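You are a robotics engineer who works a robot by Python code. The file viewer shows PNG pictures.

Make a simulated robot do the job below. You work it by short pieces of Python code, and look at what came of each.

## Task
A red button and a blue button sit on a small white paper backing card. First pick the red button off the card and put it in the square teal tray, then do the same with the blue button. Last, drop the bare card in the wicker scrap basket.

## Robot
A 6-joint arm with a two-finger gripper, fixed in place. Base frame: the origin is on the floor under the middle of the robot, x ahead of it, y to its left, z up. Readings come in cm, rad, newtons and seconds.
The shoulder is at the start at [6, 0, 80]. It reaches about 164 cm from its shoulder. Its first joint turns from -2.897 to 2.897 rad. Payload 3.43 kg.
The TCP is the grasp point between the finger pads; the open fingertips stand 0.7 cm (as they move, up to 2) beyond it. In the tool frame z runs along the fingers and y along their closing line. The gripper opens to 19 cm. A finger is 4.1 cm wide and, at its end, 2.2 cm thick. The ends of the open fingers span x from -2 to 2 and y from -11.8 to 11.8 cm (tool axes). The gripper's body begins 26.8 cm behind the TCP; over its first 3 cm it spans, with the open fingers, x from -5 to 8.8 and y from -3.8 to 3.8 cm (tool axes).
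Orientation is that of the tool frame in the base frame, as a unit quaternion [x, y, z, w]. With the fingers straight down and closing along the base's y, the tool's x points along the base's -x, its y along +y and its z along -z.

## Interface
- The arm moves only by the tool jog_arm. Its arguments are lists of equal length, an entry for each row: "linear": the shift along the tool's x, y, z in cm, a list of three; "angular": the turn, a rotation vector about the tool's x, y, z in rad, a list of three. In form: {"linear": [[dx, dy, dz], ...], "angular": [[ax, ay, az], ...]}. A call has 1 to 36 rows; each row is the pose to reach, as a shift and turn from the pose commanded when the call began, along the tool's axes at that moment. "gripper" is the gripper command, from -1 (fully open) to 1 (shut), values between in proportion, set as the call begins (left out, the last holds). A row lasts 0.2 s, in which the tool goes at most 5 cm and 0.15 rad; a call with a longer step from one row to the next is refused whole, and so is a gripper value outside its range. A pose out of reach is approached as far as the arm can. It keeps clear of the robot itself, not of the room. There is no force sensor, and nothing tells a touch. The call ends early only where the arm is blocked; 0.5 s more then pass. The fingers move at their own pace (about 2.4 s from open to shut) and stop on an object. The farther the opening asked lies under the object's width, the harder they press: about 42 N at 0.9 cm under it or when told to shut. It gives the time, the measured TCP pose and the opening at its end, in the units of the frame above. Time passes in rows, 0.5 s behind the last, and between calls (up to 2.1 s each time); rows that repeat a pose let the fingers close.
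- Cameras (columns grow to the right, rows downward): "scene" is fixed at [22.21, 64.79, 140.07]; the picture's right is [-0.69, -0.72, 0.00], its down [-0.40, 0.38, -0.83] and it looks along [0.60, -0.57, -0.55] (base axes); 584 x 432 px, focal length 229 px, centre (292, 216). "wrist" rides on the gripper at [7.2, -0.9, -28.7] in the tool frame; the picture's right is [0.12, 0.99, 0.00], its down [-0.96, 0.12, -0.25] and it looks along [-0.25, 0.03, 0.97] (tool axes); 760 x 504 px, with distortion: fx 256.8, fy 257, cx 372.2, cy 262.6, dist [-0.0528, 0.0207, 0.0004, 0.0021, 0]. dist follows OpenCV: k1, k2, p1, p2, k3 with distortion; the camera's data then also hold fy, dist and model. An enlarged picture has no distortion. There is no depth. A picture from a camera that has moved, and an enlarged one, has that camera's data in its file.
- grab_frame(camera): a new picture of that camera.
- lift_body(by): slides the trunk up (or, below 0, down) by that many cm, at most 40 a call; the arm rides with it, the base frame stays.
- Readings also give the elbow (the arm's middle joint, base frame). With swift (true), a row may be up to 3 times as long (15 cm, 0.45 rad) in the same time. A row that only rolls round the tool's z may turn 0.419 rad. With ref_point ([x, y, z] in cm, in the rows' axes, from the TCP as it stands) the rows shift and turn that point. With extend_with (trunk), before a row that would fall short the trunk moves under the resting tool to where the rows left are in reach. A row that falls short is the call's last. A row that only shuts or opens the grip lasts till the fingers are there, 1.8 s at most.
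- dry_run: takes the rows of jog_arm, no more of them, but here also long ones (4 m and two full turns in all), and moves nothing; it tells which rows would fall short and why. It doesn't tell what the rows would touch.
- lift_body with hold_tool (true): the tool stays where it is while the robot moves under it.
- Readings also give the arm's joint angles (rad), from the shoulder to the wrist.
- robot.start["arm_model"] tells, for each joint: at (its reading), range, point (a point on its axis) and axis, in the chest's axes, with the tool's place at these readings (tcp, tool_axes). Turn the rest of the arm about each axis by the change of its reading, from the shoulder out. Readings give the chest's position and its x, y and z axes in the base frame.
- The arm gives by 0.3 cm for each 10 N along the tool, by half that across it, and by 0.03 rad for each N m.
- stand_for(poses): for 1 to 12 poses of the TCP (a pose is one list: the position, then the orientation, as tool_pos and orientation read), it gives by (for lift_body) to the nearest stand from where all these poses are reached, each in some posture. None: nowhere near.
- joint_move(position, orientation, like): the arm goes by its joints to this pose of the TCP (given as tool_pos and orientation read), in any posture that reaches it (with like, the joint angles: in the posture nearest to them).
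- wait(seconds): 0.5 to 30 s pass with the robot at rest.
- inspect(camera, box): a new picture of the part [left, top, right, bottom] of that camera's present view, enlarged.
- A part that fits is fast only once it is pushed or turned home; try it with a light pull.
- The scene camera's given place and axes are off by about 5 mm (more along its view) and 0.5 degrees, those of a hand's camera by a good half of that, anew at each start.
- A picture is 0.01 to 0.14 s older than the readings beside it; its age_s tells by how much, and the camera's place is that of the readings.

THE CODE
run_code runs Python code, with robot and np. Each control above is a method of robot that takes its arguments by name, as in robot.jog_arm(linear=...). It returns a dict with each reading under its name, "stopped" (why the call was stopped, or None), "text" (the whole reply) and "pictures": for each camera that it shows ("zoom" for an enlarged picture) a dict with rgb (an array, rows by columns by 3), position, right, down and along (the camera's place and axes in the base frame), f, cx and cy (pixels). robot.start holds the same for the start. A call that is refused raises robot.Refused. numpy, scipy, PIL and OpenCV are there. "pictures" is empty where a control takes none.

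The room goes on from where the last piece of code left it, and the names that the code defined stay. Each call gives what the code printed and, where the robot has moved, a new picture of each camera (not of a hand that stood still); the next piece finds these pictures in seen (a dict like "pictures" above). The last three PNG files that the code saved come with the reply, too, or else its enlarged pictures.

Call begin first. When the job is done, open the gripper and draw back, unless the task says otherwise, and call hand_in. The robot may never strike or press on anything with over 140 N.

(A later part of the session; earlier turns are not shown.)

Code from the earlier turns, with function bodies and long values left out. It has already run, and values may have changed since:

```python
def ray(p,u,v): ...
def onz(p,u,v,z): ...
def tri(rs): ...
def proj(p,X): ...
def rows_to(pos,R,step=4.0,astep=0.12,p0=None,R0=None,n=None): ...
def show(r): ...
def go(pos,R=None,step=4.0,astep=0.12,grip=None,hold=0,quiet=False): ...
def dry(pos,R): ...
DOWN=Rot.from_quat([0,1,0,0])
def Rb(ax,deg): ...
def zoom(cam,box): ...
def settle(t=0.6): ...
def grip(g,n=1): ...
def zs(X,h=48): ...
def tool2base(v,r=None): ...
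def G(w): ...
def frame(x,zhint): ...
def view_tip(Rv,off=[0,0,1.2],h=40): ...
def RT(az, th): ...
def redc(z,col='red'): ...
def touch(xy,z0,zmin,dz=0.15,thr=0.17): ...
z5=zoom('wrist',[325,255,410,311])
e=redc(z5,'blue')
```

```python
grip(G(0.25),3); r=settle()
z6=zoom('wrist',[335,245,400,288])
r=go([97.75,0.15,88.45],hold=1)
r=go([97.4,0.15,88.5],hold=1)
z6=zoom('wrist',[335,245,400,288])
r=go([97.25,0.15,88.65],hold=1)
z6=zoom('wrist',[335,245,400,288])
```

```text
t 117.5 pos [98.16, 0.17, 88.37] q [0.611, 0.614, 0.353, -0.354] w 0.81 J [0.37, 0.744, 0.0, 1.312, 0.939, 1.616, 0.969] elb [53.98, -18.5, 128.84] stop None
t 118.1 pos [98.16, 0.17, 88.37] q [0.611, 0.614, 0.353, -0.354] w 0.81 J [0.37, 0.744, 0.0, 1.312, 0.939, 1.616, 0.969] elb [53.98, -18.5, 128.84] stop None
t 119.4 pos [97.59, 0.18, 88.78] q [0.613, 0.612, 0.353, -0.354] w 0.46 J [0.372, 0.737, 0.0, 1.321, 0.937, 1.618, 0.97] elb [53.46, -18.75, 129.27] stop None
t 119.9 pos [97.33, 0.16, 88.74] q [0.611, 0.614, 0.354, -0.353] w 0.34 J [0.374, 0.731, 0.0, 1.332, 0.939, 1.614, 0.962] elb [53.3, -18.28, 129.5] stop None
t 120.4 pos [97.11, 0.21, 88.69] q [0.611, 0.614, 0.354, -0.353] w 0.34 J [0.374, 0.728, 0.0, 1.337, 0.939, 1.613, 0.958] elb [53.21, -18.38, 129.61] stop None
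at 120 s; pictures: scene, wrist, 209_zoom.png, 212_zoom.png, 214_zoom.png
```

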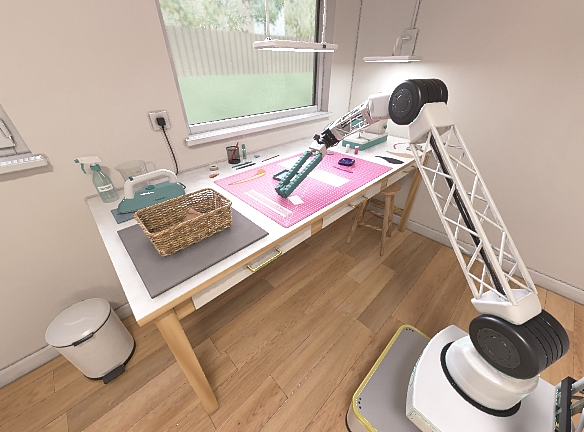

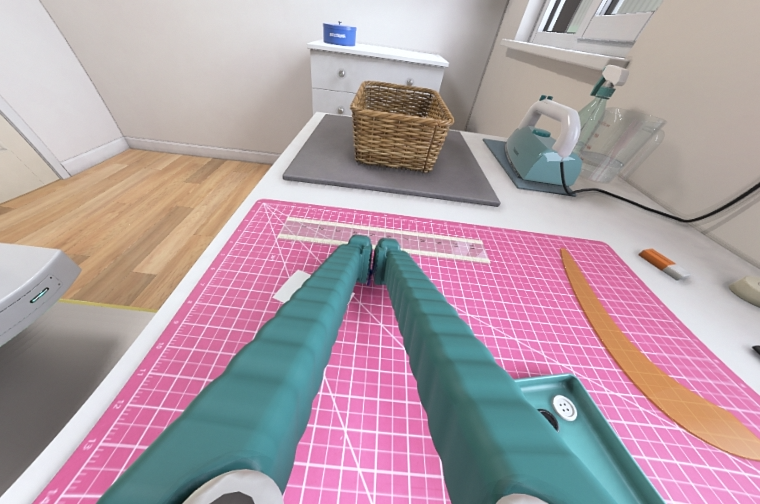

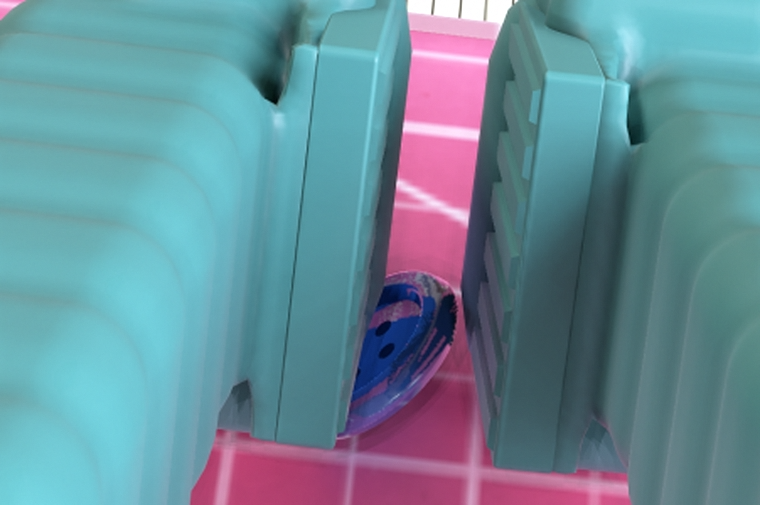

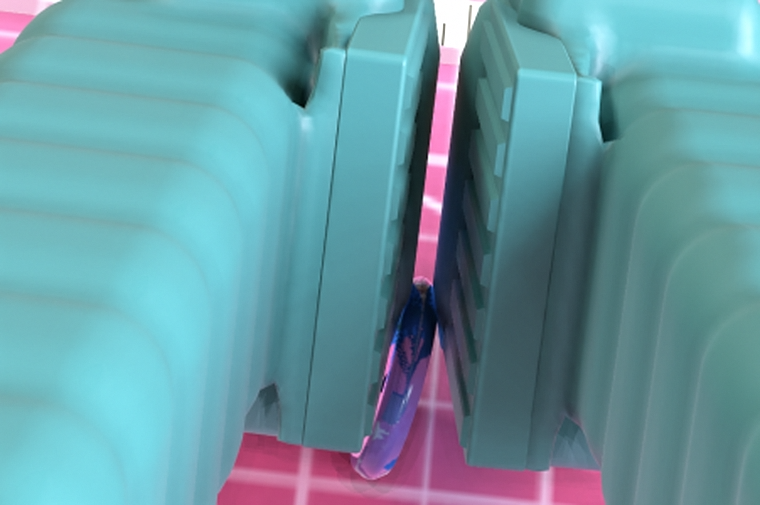

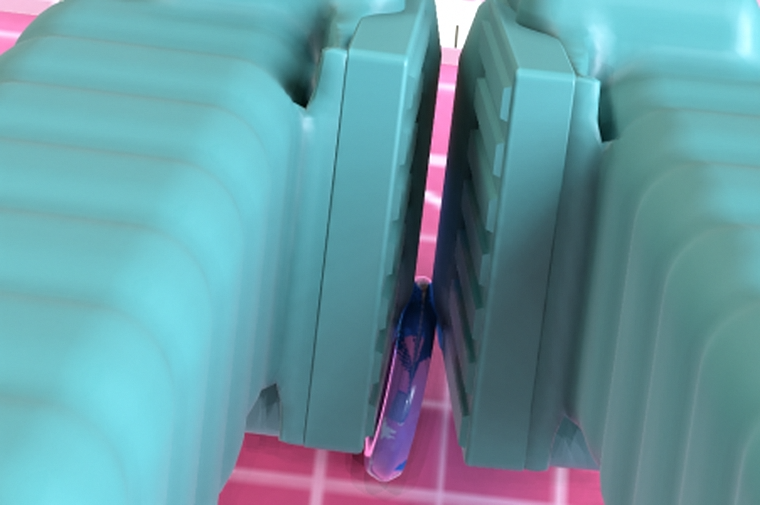

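```python
grip(G(0.62),3)
z6=zoom('wrist',[335,245,400,288])
r=go([97.2,0.05,88.0],step=0.25,hold=1)
z6=zoom('wrist',[335,245,400,288])
```

```text
t 121.7 pos [97.16, 0.1, 88.75] q [0.612, 0.613, 0.353, -0.354] w 0.52 J [0.374, 0.73, 0.0, 1.335, 0.939, 1.614, 0.96] elb [53.21, -18.38, 129.61] stop None
t 122.7 pos [97.07, 0.07, 88.05] q [0.611, 0.613, 0.355, -0.354] w 0.52 J [0.375, 0.733, 0.0, 1.34, 0.937, 1.609, 0.951] elb [53.29, -18.45, 129.5] stop None
at 123 s; pictures: scene, wrist, 217_zoom.png, 219_zoom.png
```

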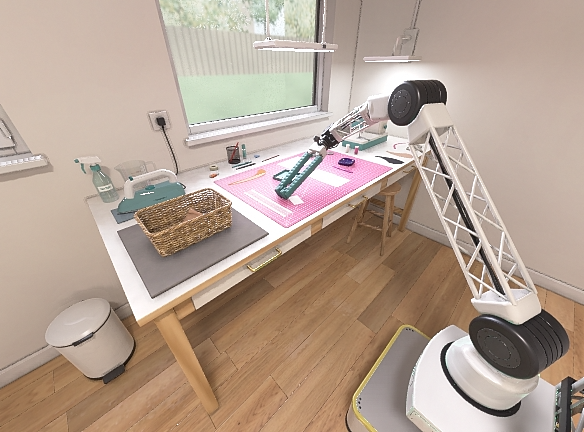

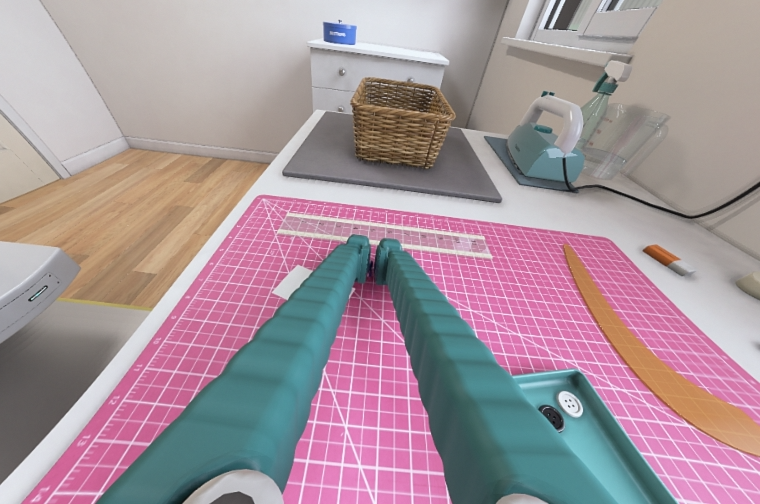

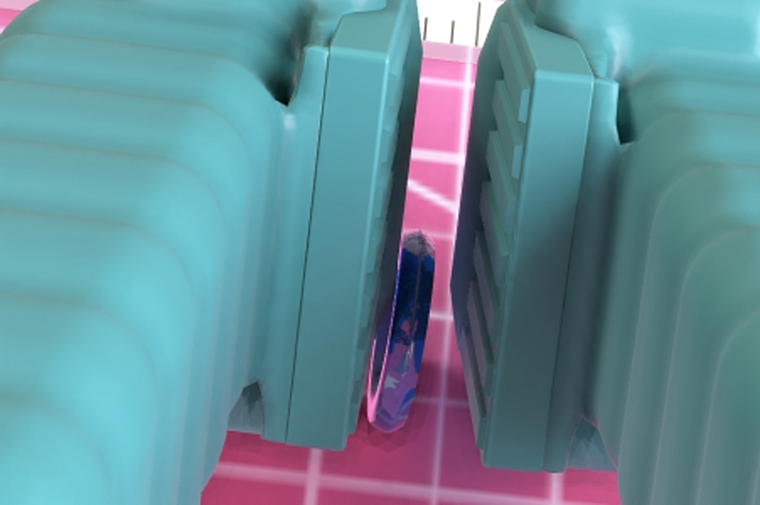

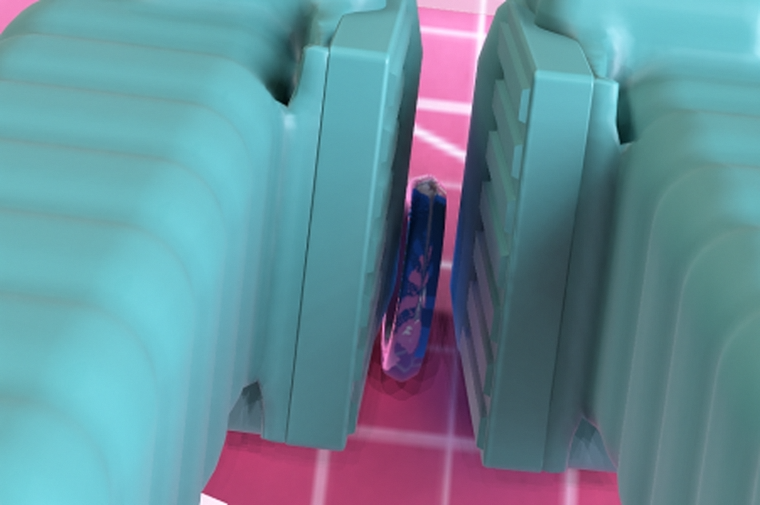

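```python
grip(1.0,3)
z6=zoom('wrist',[335,245,400,288])
r=go([97.2,0.05,91.0],step=0.7,hold=1); r=settle()
z6=zoom('wrist',[335,245,400,288])
z6s=zs([93,-2,87],20)
```

```text
t 124.4 pos [97.12, 0.17, 87.93] q [0.612, 0.612, 0.354, -0.354] w 0.35 J [0.375, 0.735, 0.0, 1.34, 0.937, 1.609, 0.951] elb [53.52, -18.73, 129.38] stop None
t 125.9 pos [97.13, 0.15, 90.92] q [0.612, 0.614, 0.352, -0.354] w 0.35 J [0.375, 0.717, 0.0, 1.314, 0.939, 1.635, 0.986] elb [52.77, -18.34, 130.0] stop None
t 126.5 pos [97.14, 0.15, 90.9] q [0.611, 0.614, 0.353, -0.355] w 0.35 J [0.375, 0.717, 0.0, 1.314, 0.939, 1.635, 0.986] elb [52.77, -18.34, 130.0] stop None
at 127 s; pictures: scene, wrist, 222_zoom.png, 225_zoom.png, 226_zoom.png
```

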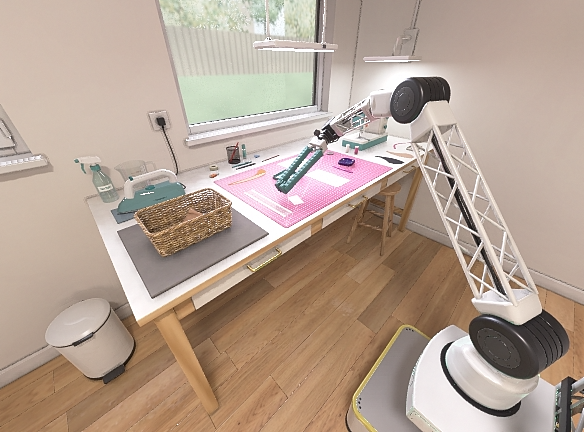

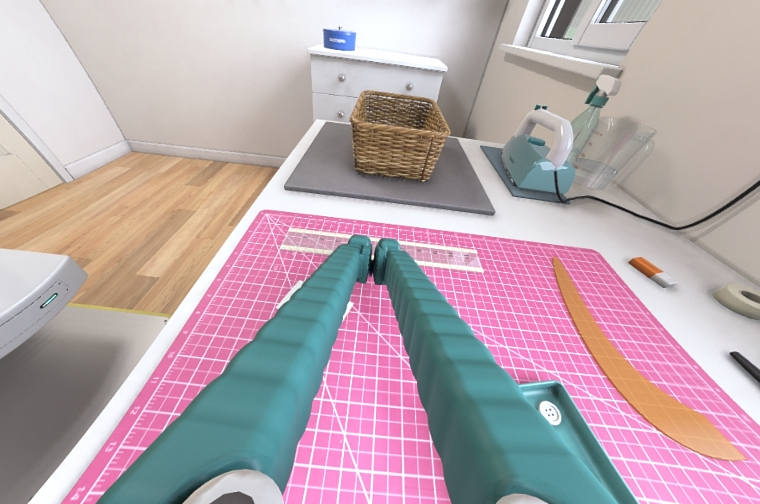

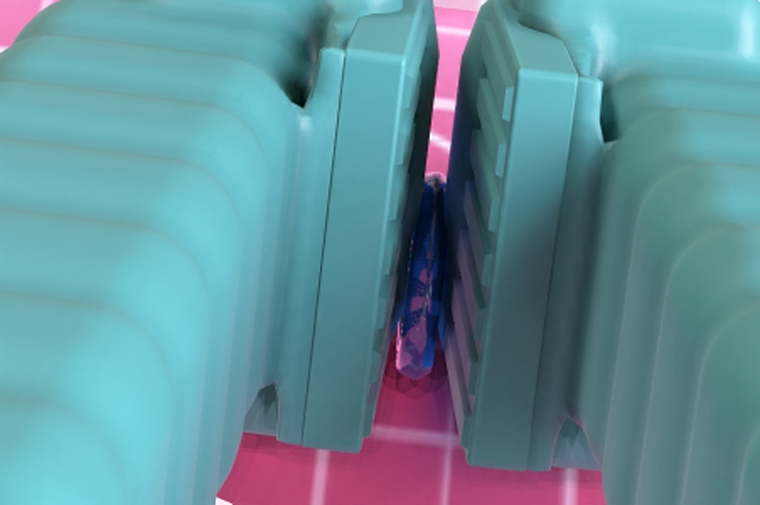

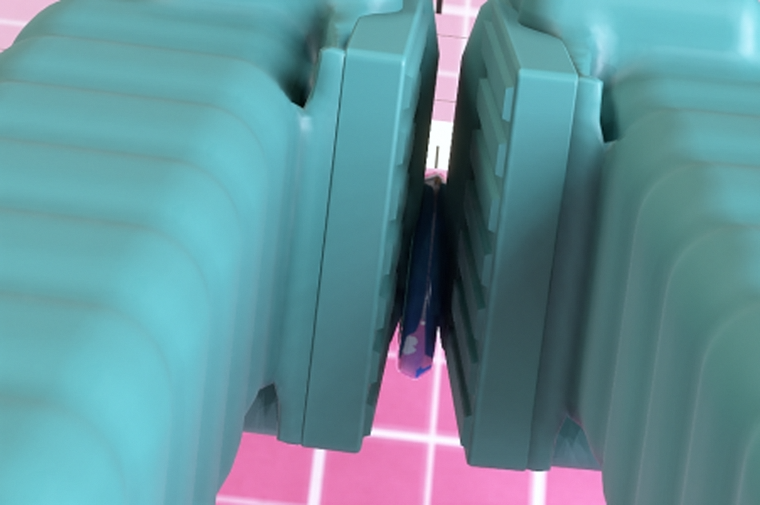

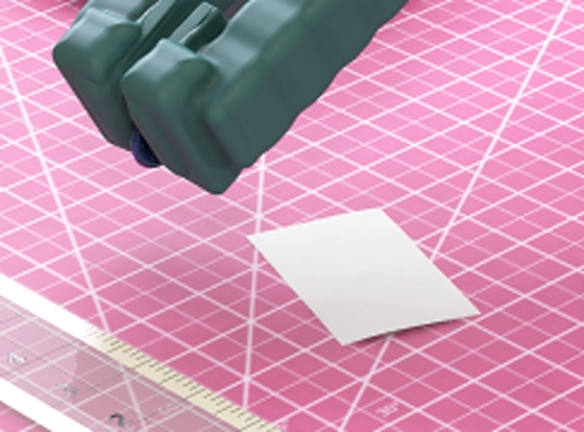

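```python
r=go([99,-4,97],step=2)
dry([114.8,-17.7,95],RT(10,30))
r=go([104,-12,97],RT(50,40),step=3,astep=0.09)
r=go([114.8,-17.7,95],RT(10,30),step=3,astep=0.09)
r=go([114.8,-17.7,92.5],step=1.5,hold=1);r=settle()
z7=zoom('wrist',[290,215,470,334])
z7s=zs([111,-17,88],30)
```

```text
t 127.8 pos [98.94, -3.87, 96.99] q [0.611, 0.614, 0.353, -0.355] w 0.35 J [0.405, 0.737, 0.0, 1.15, 0.939, 1.744, 1.087] elb [52.93, -20.04, 129.27] stop None
every row is in reach
t 130.2 pos [103.95, -11.9, 97.14] q [0.853, 0.396, 0.309, -0.143] w 0.35 J [0.379, 0.48, 0.0, 1.408, 0.74, 1.122, 1.604] elb [40.31, -13.68, 140.53] stop None
t 132.2 pos [114.68, -17.78, 95.14] q [0.962, 0.084, 0.259, -0.019] w 0.35 J [0.234, 0.529, 0.0, 1.286, 0.26, 0.853, 2.609] elb [44.76, -9.5, 138.59] stop None
t 133.3 pos [114.76, -17.56, 92.36] q [0.963, 0.082, 0.256, -0.022] w 0.35 J [0.236, 0.539, 0.0, 1.314, 0.274, 0.824, 2.594] elb [45.33, -9.5, 138.14] stop None
t 133.9 pos [114.77, -17.57, 92.37] q [0.963, 0.084, 0.256, -0.023] w 0.35 J [0.236, 0.539, 0.0, 1.318, 0.276, 0.82, 2.592] elb [45.33, -9.5, 138.14] stop None
at 134 s; pictures: scene, wrist, 234_zoom.png, 235_zoom.png
```

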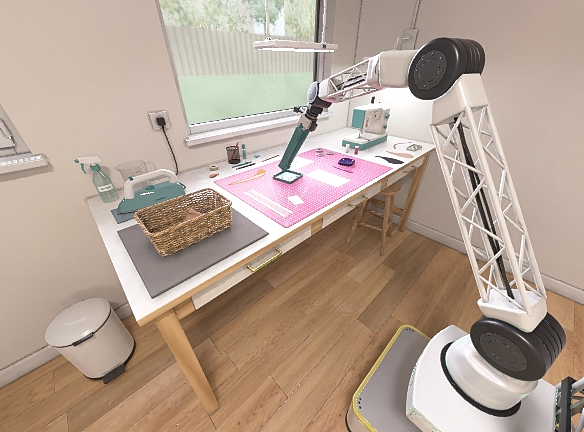

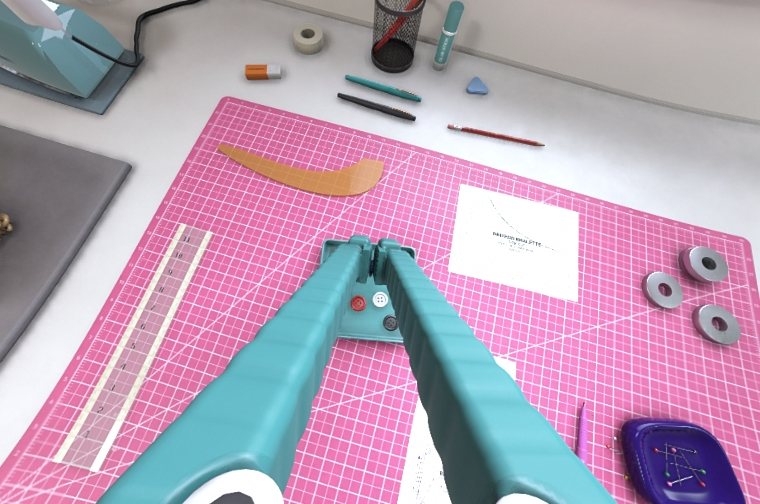

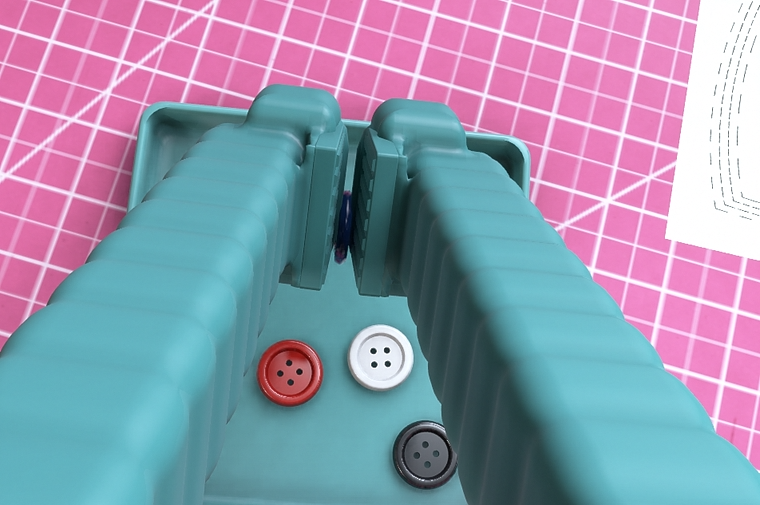

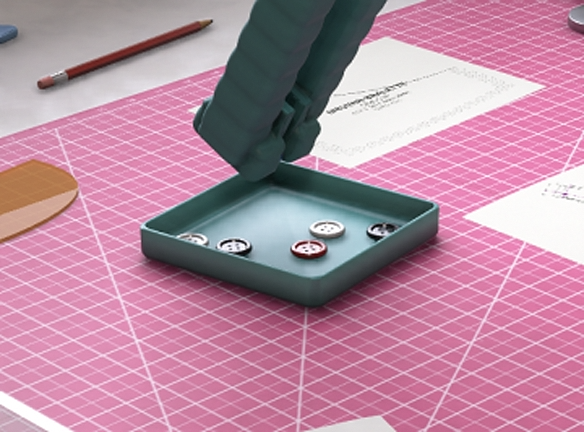

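```python
print([onz(z7,*q,85.85) for q in [(290,371),(380,357),(426,455)]],[onz(z7,*q,87.4) for q in [(150,105),(522,143),(355,122)]])
r=go([114.5,-17.7,89.6],step=1.0,hold=1)
r=go([114.5,-17.7,88.7],step=0.4,hold=1)
z7=zoom('wrist',[310,225,440,311])
z7s=zs([111,-17,88],30)
```

```text
[array([110.679, -17.359,  85.85 ]), array([111.934, -20.04 ,  85.85 ]), array([109.343, -22.283,  85.85 ])] [array([117.524, -10.51 ,  87.4  ]), array([119.857, -22.61 ,  87.4  ]), array([118.935, -17.106,  87.4  ])]
t 134.8 pos [114.38, -17.62, 89.65] q [0.963, 0.084, 0.256, -0.024] w 0.35 J [0.239, 0.543, 0.0, 1.365, 0.295, 0.77, 2.566] elb [45.26, -9.52, 138.37] stop None
t 135.6 pos [114.41, -17.76, 88.86] q [0.963, 0.084, 0.256, -0.023] w 0.35 J [0.237, 0.548, 0.0, 1.375, 0.297, 0.757, 2.562] elb [45.81, -9.61, 138.13] stop None
at 136 s; pictures: scene, wrist, 239_zoom.png, 240_zoom.png
```

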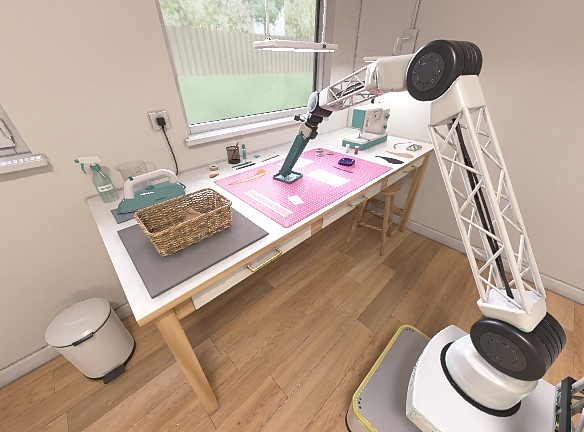

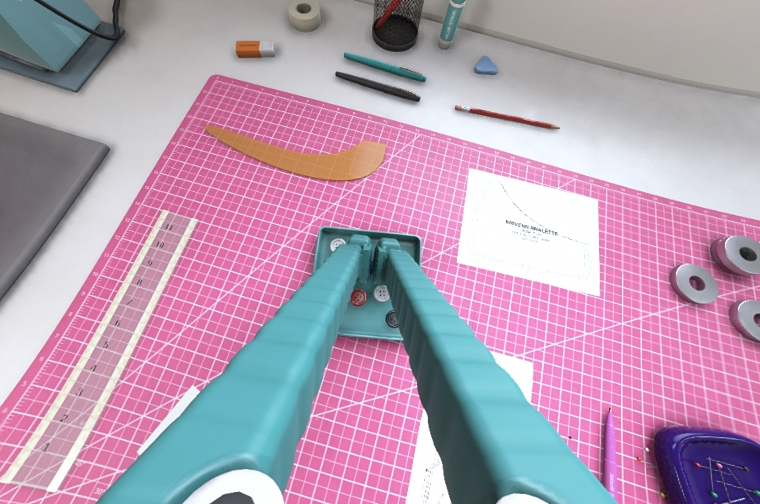

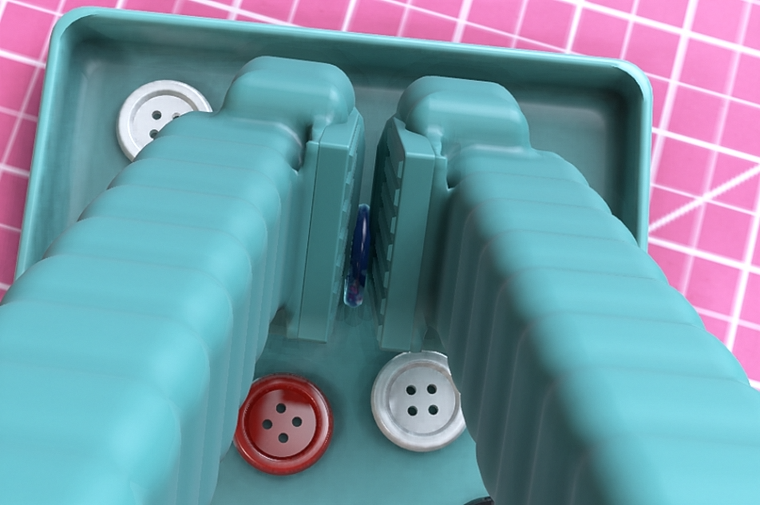

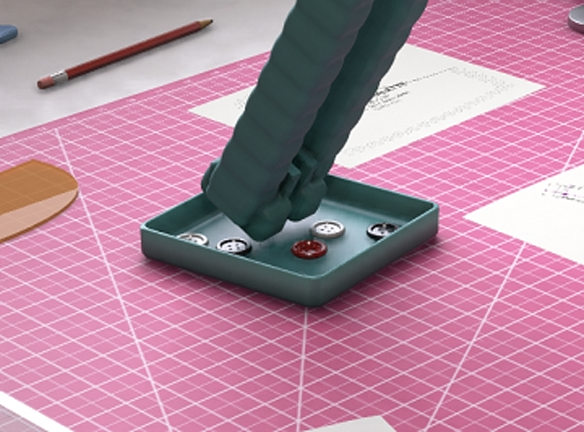

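```python
r=go([114.7,-17.7,88.55],step=0.4,hold=1)
grip(G(1.3),3)
z7=zoom('wrist',[310,225,440,311])
r=go([114.7,-17.7,90],step=0.5,hold=1)
r=go([114.0,-17.7,94],step=1.0,hold=1)
z7=zoom('wrist',[310,235,440,321])
z7s=zs([111,-17,88],30)
```

```text
t 136.3 pos [114.83, -17.66, 88.64] q [0.963, 0.084, 0.255, -0.023] w 0.35 J [0.236, 0.552, 0.0, 1.37, 0.295, 0.759, 2.566] elb [45.88, -9.69, 137.67] stop None
t 137.4 pos [114.83, -17.65, 88.6] q [0.963, 0.084, 0.256, -0.023] w 1.25 J [0.236, 0.552, 0.0, 1.37, 0.295, 0.757, 2.564] elb [45.88, -9.69, 137.67] stop None
t 138.5 pos [114.6, -17.55, 90.15] q [0.963, 0.084, 0.256, -0.023] w 1.25 J [0.236, 0.546, 0.0, 1.351, 0.286, 0.782, 2.576] elb [45.66, -9.79, 138.12] stop None
t 140.1 pos [114.12, -17.53, 93.99] q [0.963, 0.084, 0.256, -0.023] w 1.25 J [0.237, 0.524, 0.0, 1.316, 0.272, 0.838, 2.597] elb [44.39, -9.06, 138.92] stop None
at 140 s; pictures: scene, wrist, 244_zoom.png, 247_zoom.png, 248_zoom.png
```

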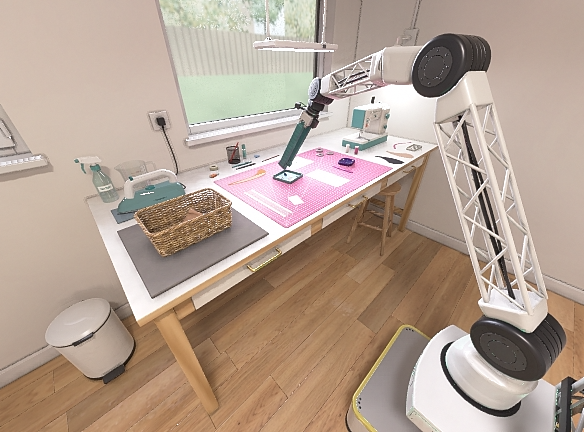

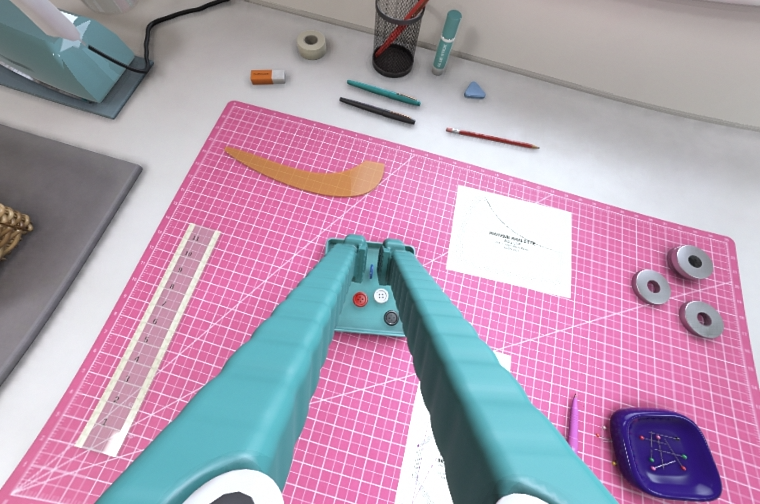

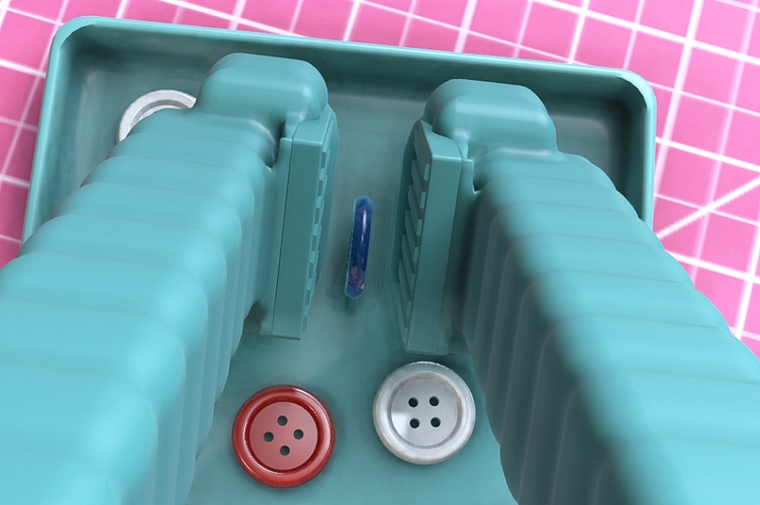

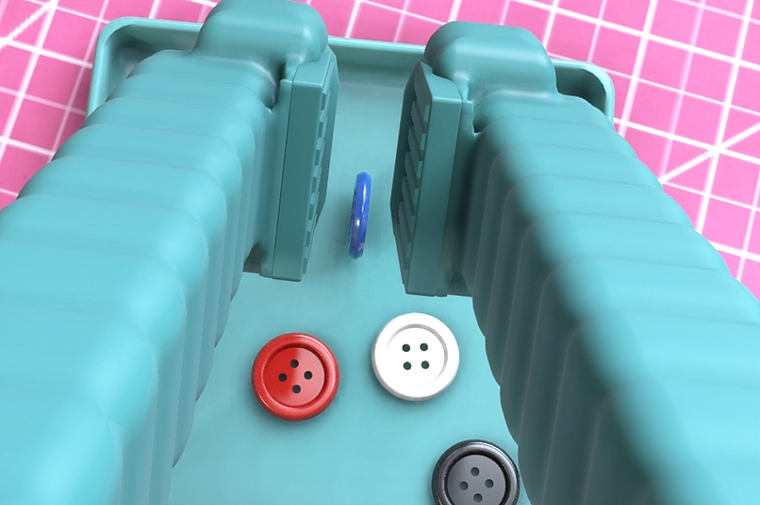

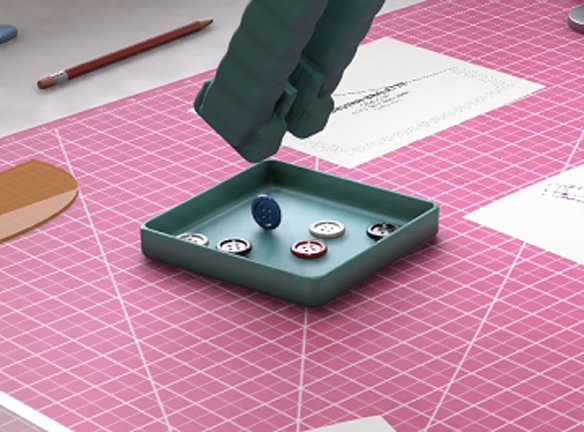

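```python
r=go([114.8,-17.7,91],step=1.0,hold=1)
r=go([114.8,-17.7,89.2],step=0.5,hold=1)
r=go([115.0,-19.0,89.4],step=0.3,hold=1)
z7=zoom('wrist',[310,235,440,321])
r=go([114.6,-18.8,94],step=0.8,hold=1)
z7=zoom('wrist',[310,235,440,321])
z7s=zs([111,-17,88],30)
```

```text
t 141.6 pos [114.87, -17.5, 91.1] q [0.963, 0.084, 0.256, -0.023] w 1.25 J [0.234, 0.545, 0.0, 1.335, 0.281, 0.798, 2.585] elb [45.76, -9.7, 138.39] stop None
t 143.1 pos [114.87, -17.68, 89.31] q [0.963, 0.084, 0.256, -0.023] w 1.25 J [0.236, 0.552, 0.0, 1.358, 0.291, 0.77, 2.569] elb [45.99, -9.77, 137.95] stop None
t 144.5 pos [115.02, -19.04, 89.33] q [0.963, 0.084, 0.255, -0.024] w 1.25 J [0.25, 0.559, 0.0, 1.344, 0.297, 0.782, 2.555] elb [46.35, -10.33, 137.26] stop None
t 146.2 pos [114.7, -18.73, 93.96] q [0.963, 0.084, 0.256, -0.023] w 1.25 J [0.248, 0.538, 0.0, 1.29, 0.276, 0.852, 2.587] elb [45.02, -9.97, 138.56] stop None
at 146 s; pictures: scene, wrist, 253_zoom.png, 255_zoom.png, 256_zoom.png
```

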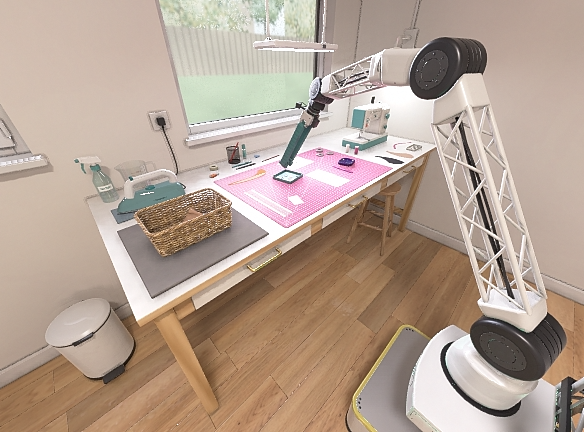

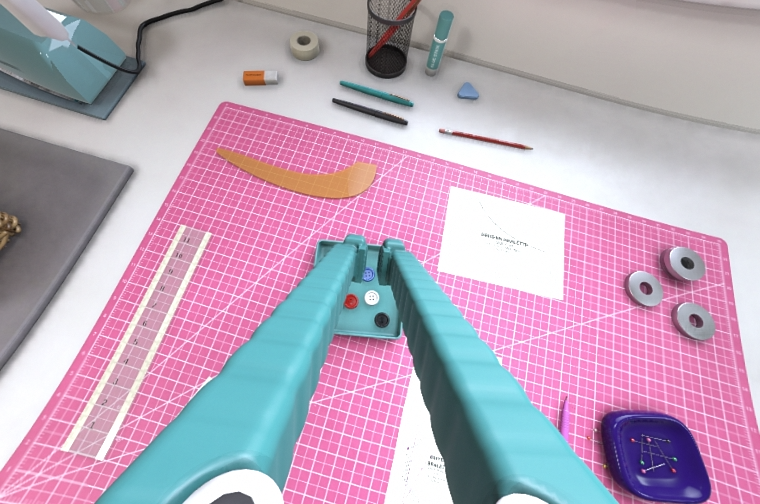

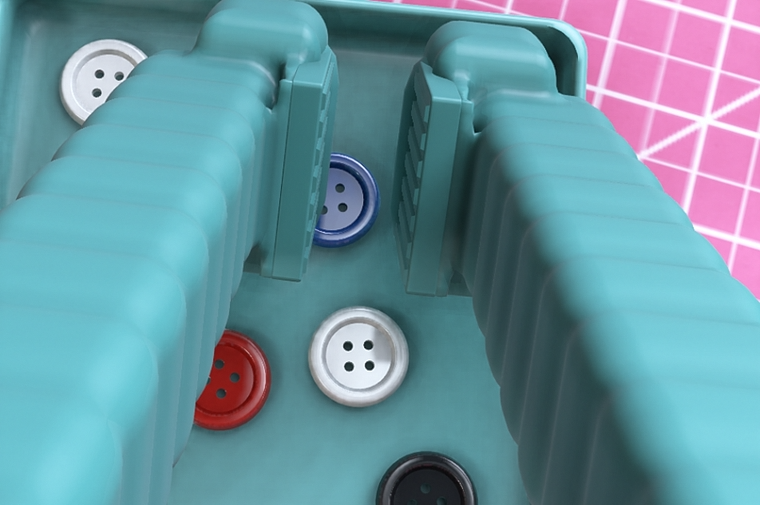

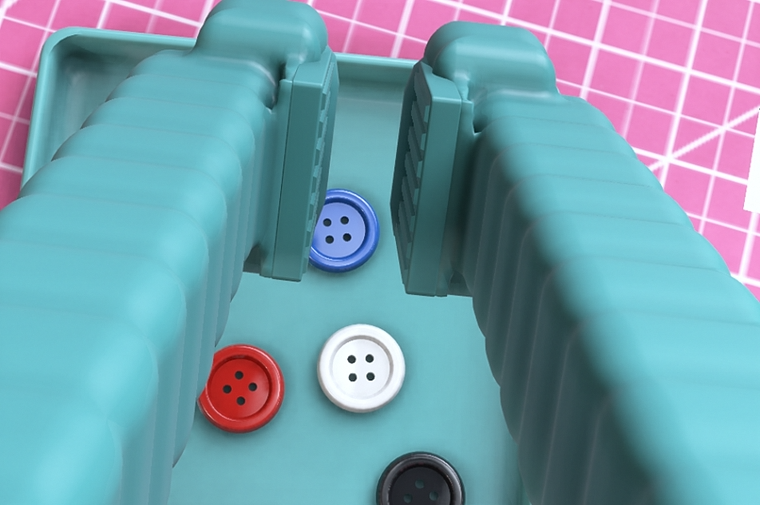

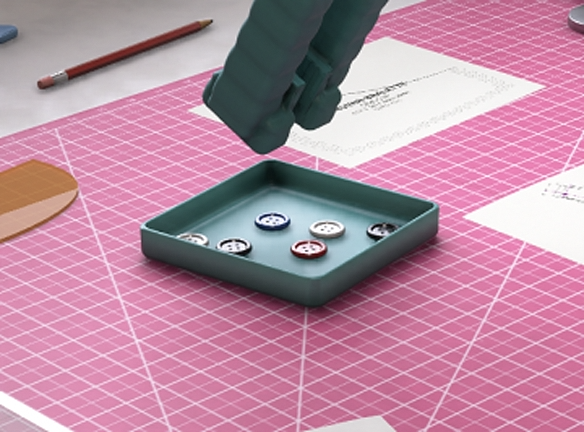

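```python
r=go([98,-10,102],RT(40,15),step=3,astep=0.1)
r=go([86,-4,104],RT(100,0),step=3,astep=0.13)
CA=-20.6
Rc=Rb('z',CA)*DOWN
r=go([84,-1,104],Rc,step=3,astep=0.14,grip=G(9))
Rl=Rb('z',CA)*Rb('y',-70)*DOWN
dry([88,-2,93],Rl)
```

```text
t 148.0 pos [98.23, -9.94, 102.18] q [0.931, 0.34, 0.124, -0.042] w 1.25 J [0.195, 0.433, 0.0, 1.229, 0.208, 1.316, 2.208] elb [39.44, -6.53, 142.04] stop None
t 150.3 pos [85.98, -4.11, 104.06] q [0.641, 0.767, 0.001, 0.002] w 1.25 J [0.051, 0.346, 0.0, 1.304, 0.0, 1.487, 1.342] elb [34.19, -1.32, 145.28] stop None
t 152.4 pos [84.13, -1.05, 104.02] q [0.178, 0.984, 0.0, 0.001] w 9.04 J [0.014, 0.316, 0.0, 1.351, 0.0, 1.471, 0.344] elb [32.64, -0.61, 145.83] stop None
every row is in reach
at 152 s; pictures: scene, wrist
```

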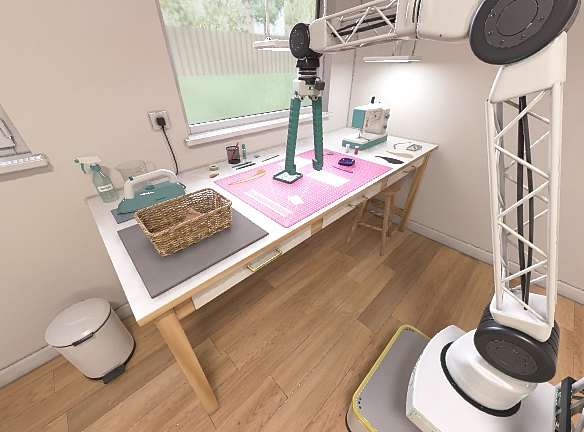

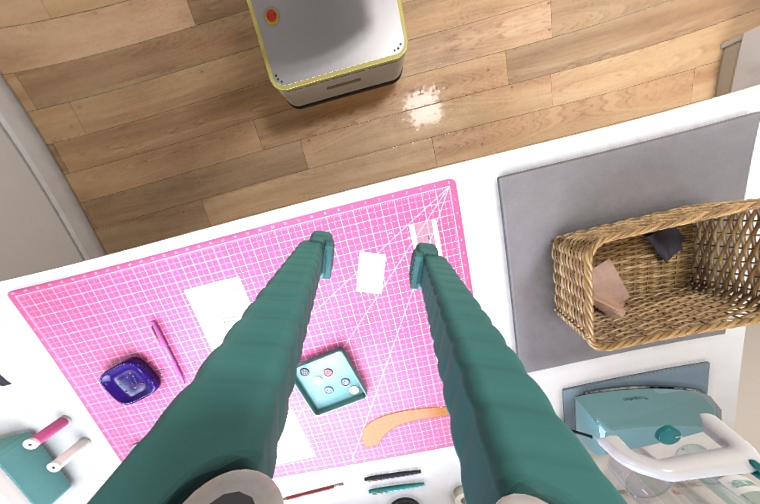

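```python
r=go([88,-2,98],Rl,step=3,astep=0.1)
r=go([90,-2.8,92],step=2,hold=1);r=settle()
w=robot.grab_frame(camera='wrist')['pictures']['wrist']
c=proj(w,[88.5,-2.3,85.3]);print(c,w['position'])
zc1=zoom('wrist',[c[0]-40,c[1]-26,c[0]+40,c[1]+27])
```

```text
t 155.7 pos [88.11, -1.89, 98.07] q [0.146, 0.804, -0.102, 0.567] w 9.04 J [-0.255, 0.103, 0.0, 2.384, -2.213, 0.744, 2.601] elb [17.8, 2.92, 150.02] stop None
t 157.1 pos [89.98, -2.64, 91.87] q [0.146, 0.805, -0.103, 0.566] w 9.04 J [-0.23, 0.209, 0.0, 2.416, -2.346, 0.824, 2.758] elb [24.78, 4.39, 148.37] stop None
t 157.7 pos [89.97, -2.64, 91.89] q [0.146, 0.805, -0.102, 0.566] w 9.04 J [-0.23, 0.209, 0.0, 2.416, -2.344, 0.822, 2.758] elb [24.69, 4.47, 148.07] stop None
[377.337 200.991] [62.36  6.91 94.94]
at 158 s; pictures: scene, wrist, 267_zoom.png
```

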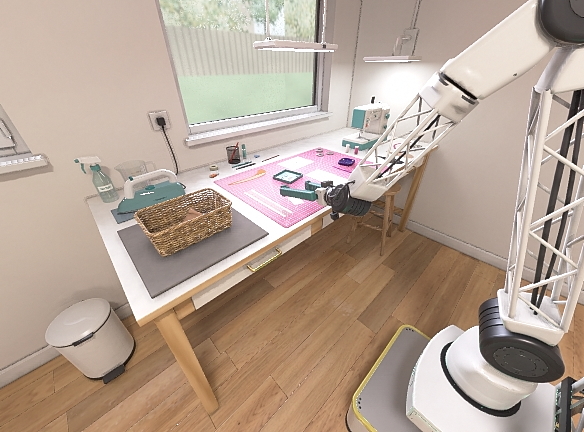

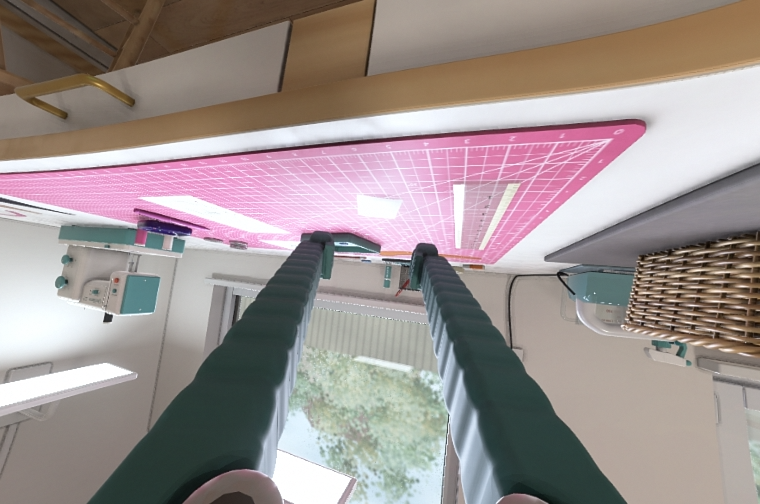

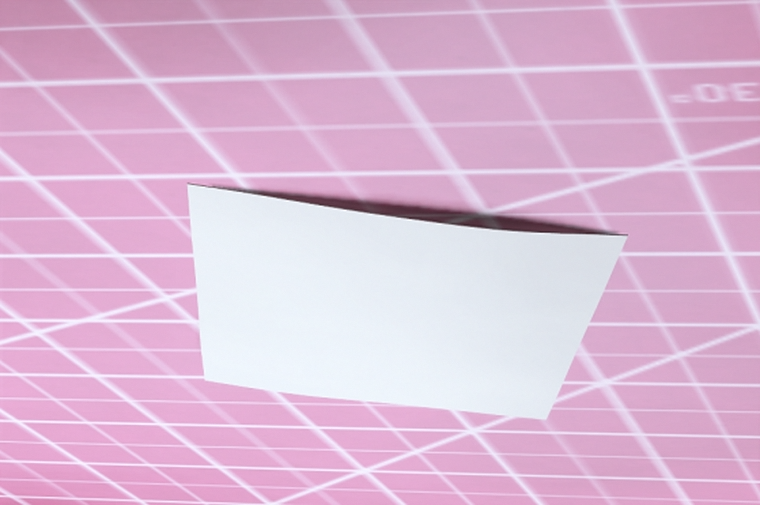

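```python
r=go([88,-2,98],Rl,step=3)
r=go([84,-1,104],Rc,step=3,astep=0.1)
Rk=Rb('z',CA+90)*DOWN
r=go([90.97,-3.18,96],Rk,step=3,astep=0.14,grip=G(4.5))
r=go([90.97,-3.18,90],step=2,hold=1);r=settle()
zk=zoom('wrist',[310,215,440,301])
```

```text
t 158.8 pos [88.0, -1.92, 98.14] q [0.148, 0.805, -0.105, 0.565] w 9.04 J [-0.257, 0.103, 0.0, 2.381, -2.203, 0.74, 2.588] elb [17.64, 2.68, 149.99] stop None
t 162.2 pos [84.04, -1.0, 104.13] q [0.178, 0.984, 0.001, -0.002] w 9.04 J [0.012, 0.319, 0.0, 1.346, 0.002, 1.48, 0.346] elb [32.81, -0.48, 145.43] stop None
t 165.1 pos [91.06, -3.09, 95.85] q [-0.568, 0.823, 0.0, -0.001] w 4.52 J [0.035, 0.433, 0.0, 1.325, -0.002, 1.388, -1.244] elb [39.7, -1.23, 142.26] stop None
t 166.1 pos [91.09, -3.3, 90.06] q [-0.567, 0.824, 0.0, -0.001] w 4.52 J [0.038, 0.445, 0.0, 1.419, -0.002, 1.278, -1.243] elb [40.64, -1.51, 141.81] stop None
t 166.7 pos [91.1, -3.3, 90.02] q [-0.567, 0.824, -0.001, -0.001] w 4.52 J [0.038, 0.445, 0.0, 1.421, -0.002, 1.276, -1.243] elb [40.64, -1.51, 141.81] stop None
at 167 s; pictures: scene, wrist, 274_zoom.png
```

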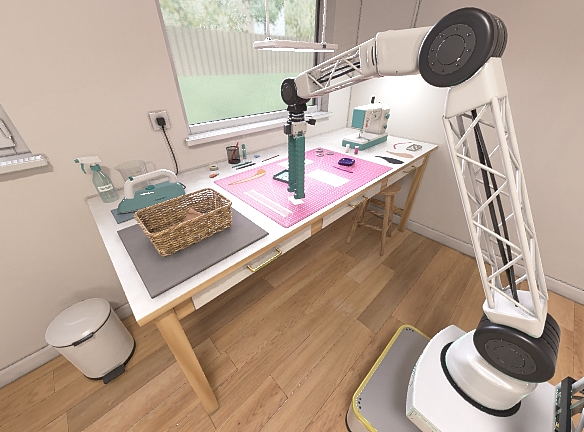

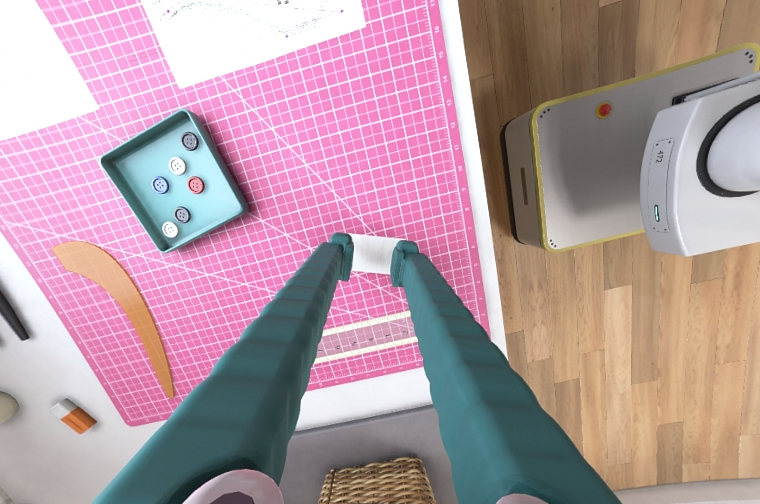

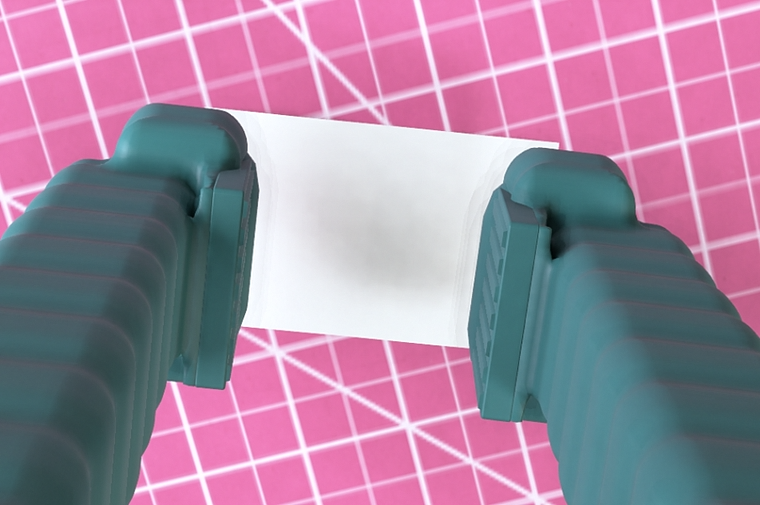

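```python
cc=onz(zk,559,142,85.3);print(cc)
u=np.array([np.cos(np.radians(CA)),np.sin(np.radians(CA)),0]);v=np.array([-u[1],u[0],0])
ctr=cc+u*3.97+v*2.5;print(ctr)
xy=ctr[:2]-np.array([0.08,-0.05])
r=go([*xy,87.8],step=0.8,hold=1)
r=go([*xy,87.3],step=0.25,hold=1)
r=go([*xy,86.95],step=0.2,hold=1)
zk=zoom('wrist',[310,215,440,301])
grip(G(3.3),3)
zk=zoom('wrist',[310,215,440,301])
zks=zs([91,-3,86],25)
```

```text
[86.543 -4.054 85.3  ]
[91.139 -3.111 85.3  ]
t 167.6 pos [91.3, -3.12, 87.94] q [-0.567, 0.824, 0.0, -0.001] w 4.52 J [0.035, 0.454, 0.0, 1.447, -0.002, 1.243, -1.241] elb [41.4, -1.21, 141.49] stop None
t 168.2 pos [91.12, -3.14, 87.45] q [-0.567, 0.824, 0.0, -0.001] w 4.52 J [0.035, 0.456, 0.0, 1.456, -0.002, 1.232, -1.241] elb [41.21, -1.04, 141.4] stop None
t 168.9 pos [91.12, -3.13, 87.43] q [-0.567, 0.824, -0.001, -0.001] w 4.52 J [0.035, 0.456, 0.0, 1.456, 0.0, 1.23, -1.241] elb [41.21, -1.04, 141.4] stop None
t 170.5 pos [91.18, -3.05, 87.37] q [-0.569, 0.822, 0.0, 0.0] w 3.23 J [0.035, 0.454, 0.0, 1.457, 0.0, 1.23, -1.244] elb [41.04, -1.2, 141.61] stop None
at 171 s; pictures: scene, wrist, 279_zoom.png, 281_zoom.png, 282_zoom.png
```

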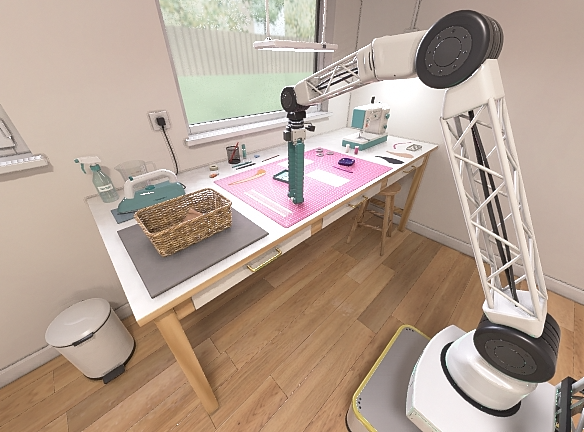

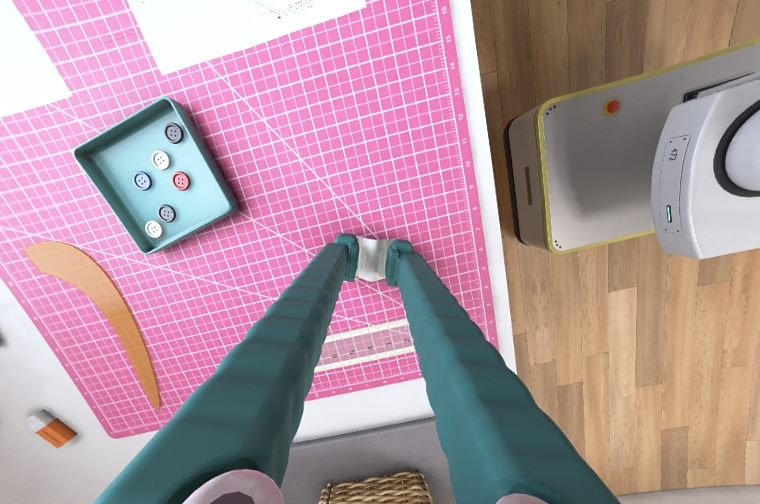

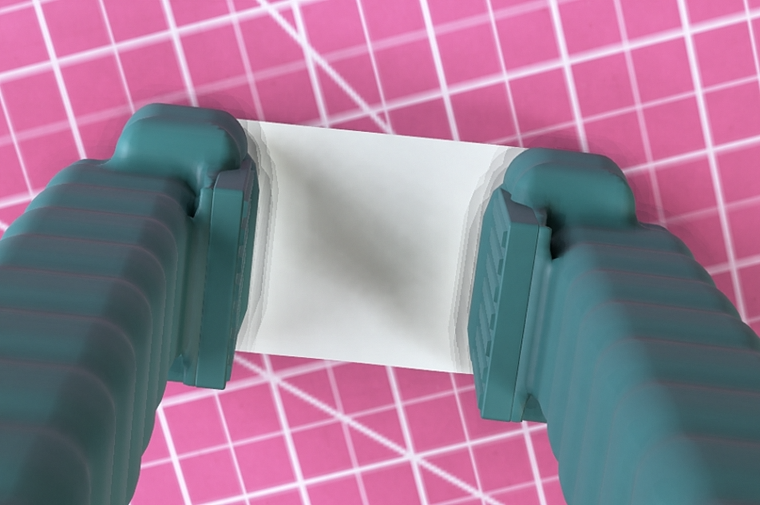

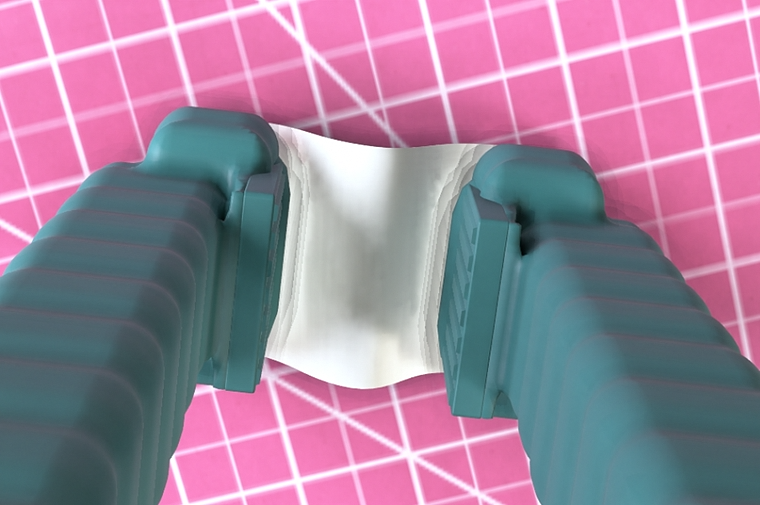

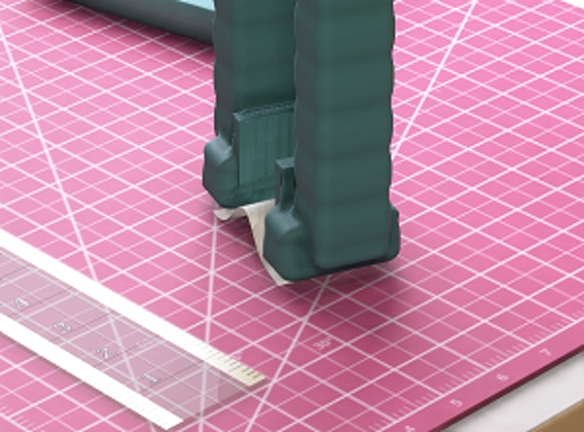

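```python
grip(G(1.8),3)
zk=zoom('wrist',[310,215,440,301])
grip(G(0.8),3)
zk=zoom('wrist',[310,215,440,301])
grip(1.0,3)
zk=zoom('wrist',[310,215,440,301])
```

```text
t 172.1 pos [91.19, -3.04, 87.37] q [-0.569, 0.822, 0.0, 0.0] w 1.81 J [0.035, 0.454, 0.0, 1.457, 0.0, 1.23, -1.244] elb [41.04, -1.2, 141.61] stop None
t 173.8 pos [91.21, -3.04, 87.36] q [-0.569, 0.822, -0.001, 0.0] w 0.82 J [0.035, 0.454, 0.0, 1.459, 0.0, 1.229, -1.244] elb [41.04, -1.2, 141.61] stop None
t 175.6 pos [91.2, -3.07, 87.35] q [-0.568, 0.823, -0.001, 0.002] w 0.22 J [0.035, 0.452, 0.0, 1.461, 0.0, 1.225, -1.244] elb [41.08, -1.32, 141.53] stop None
at 176 s; pictures: scene, wrist, 285_zoom.png, 287_zoom.png, 289_zoom.png
```

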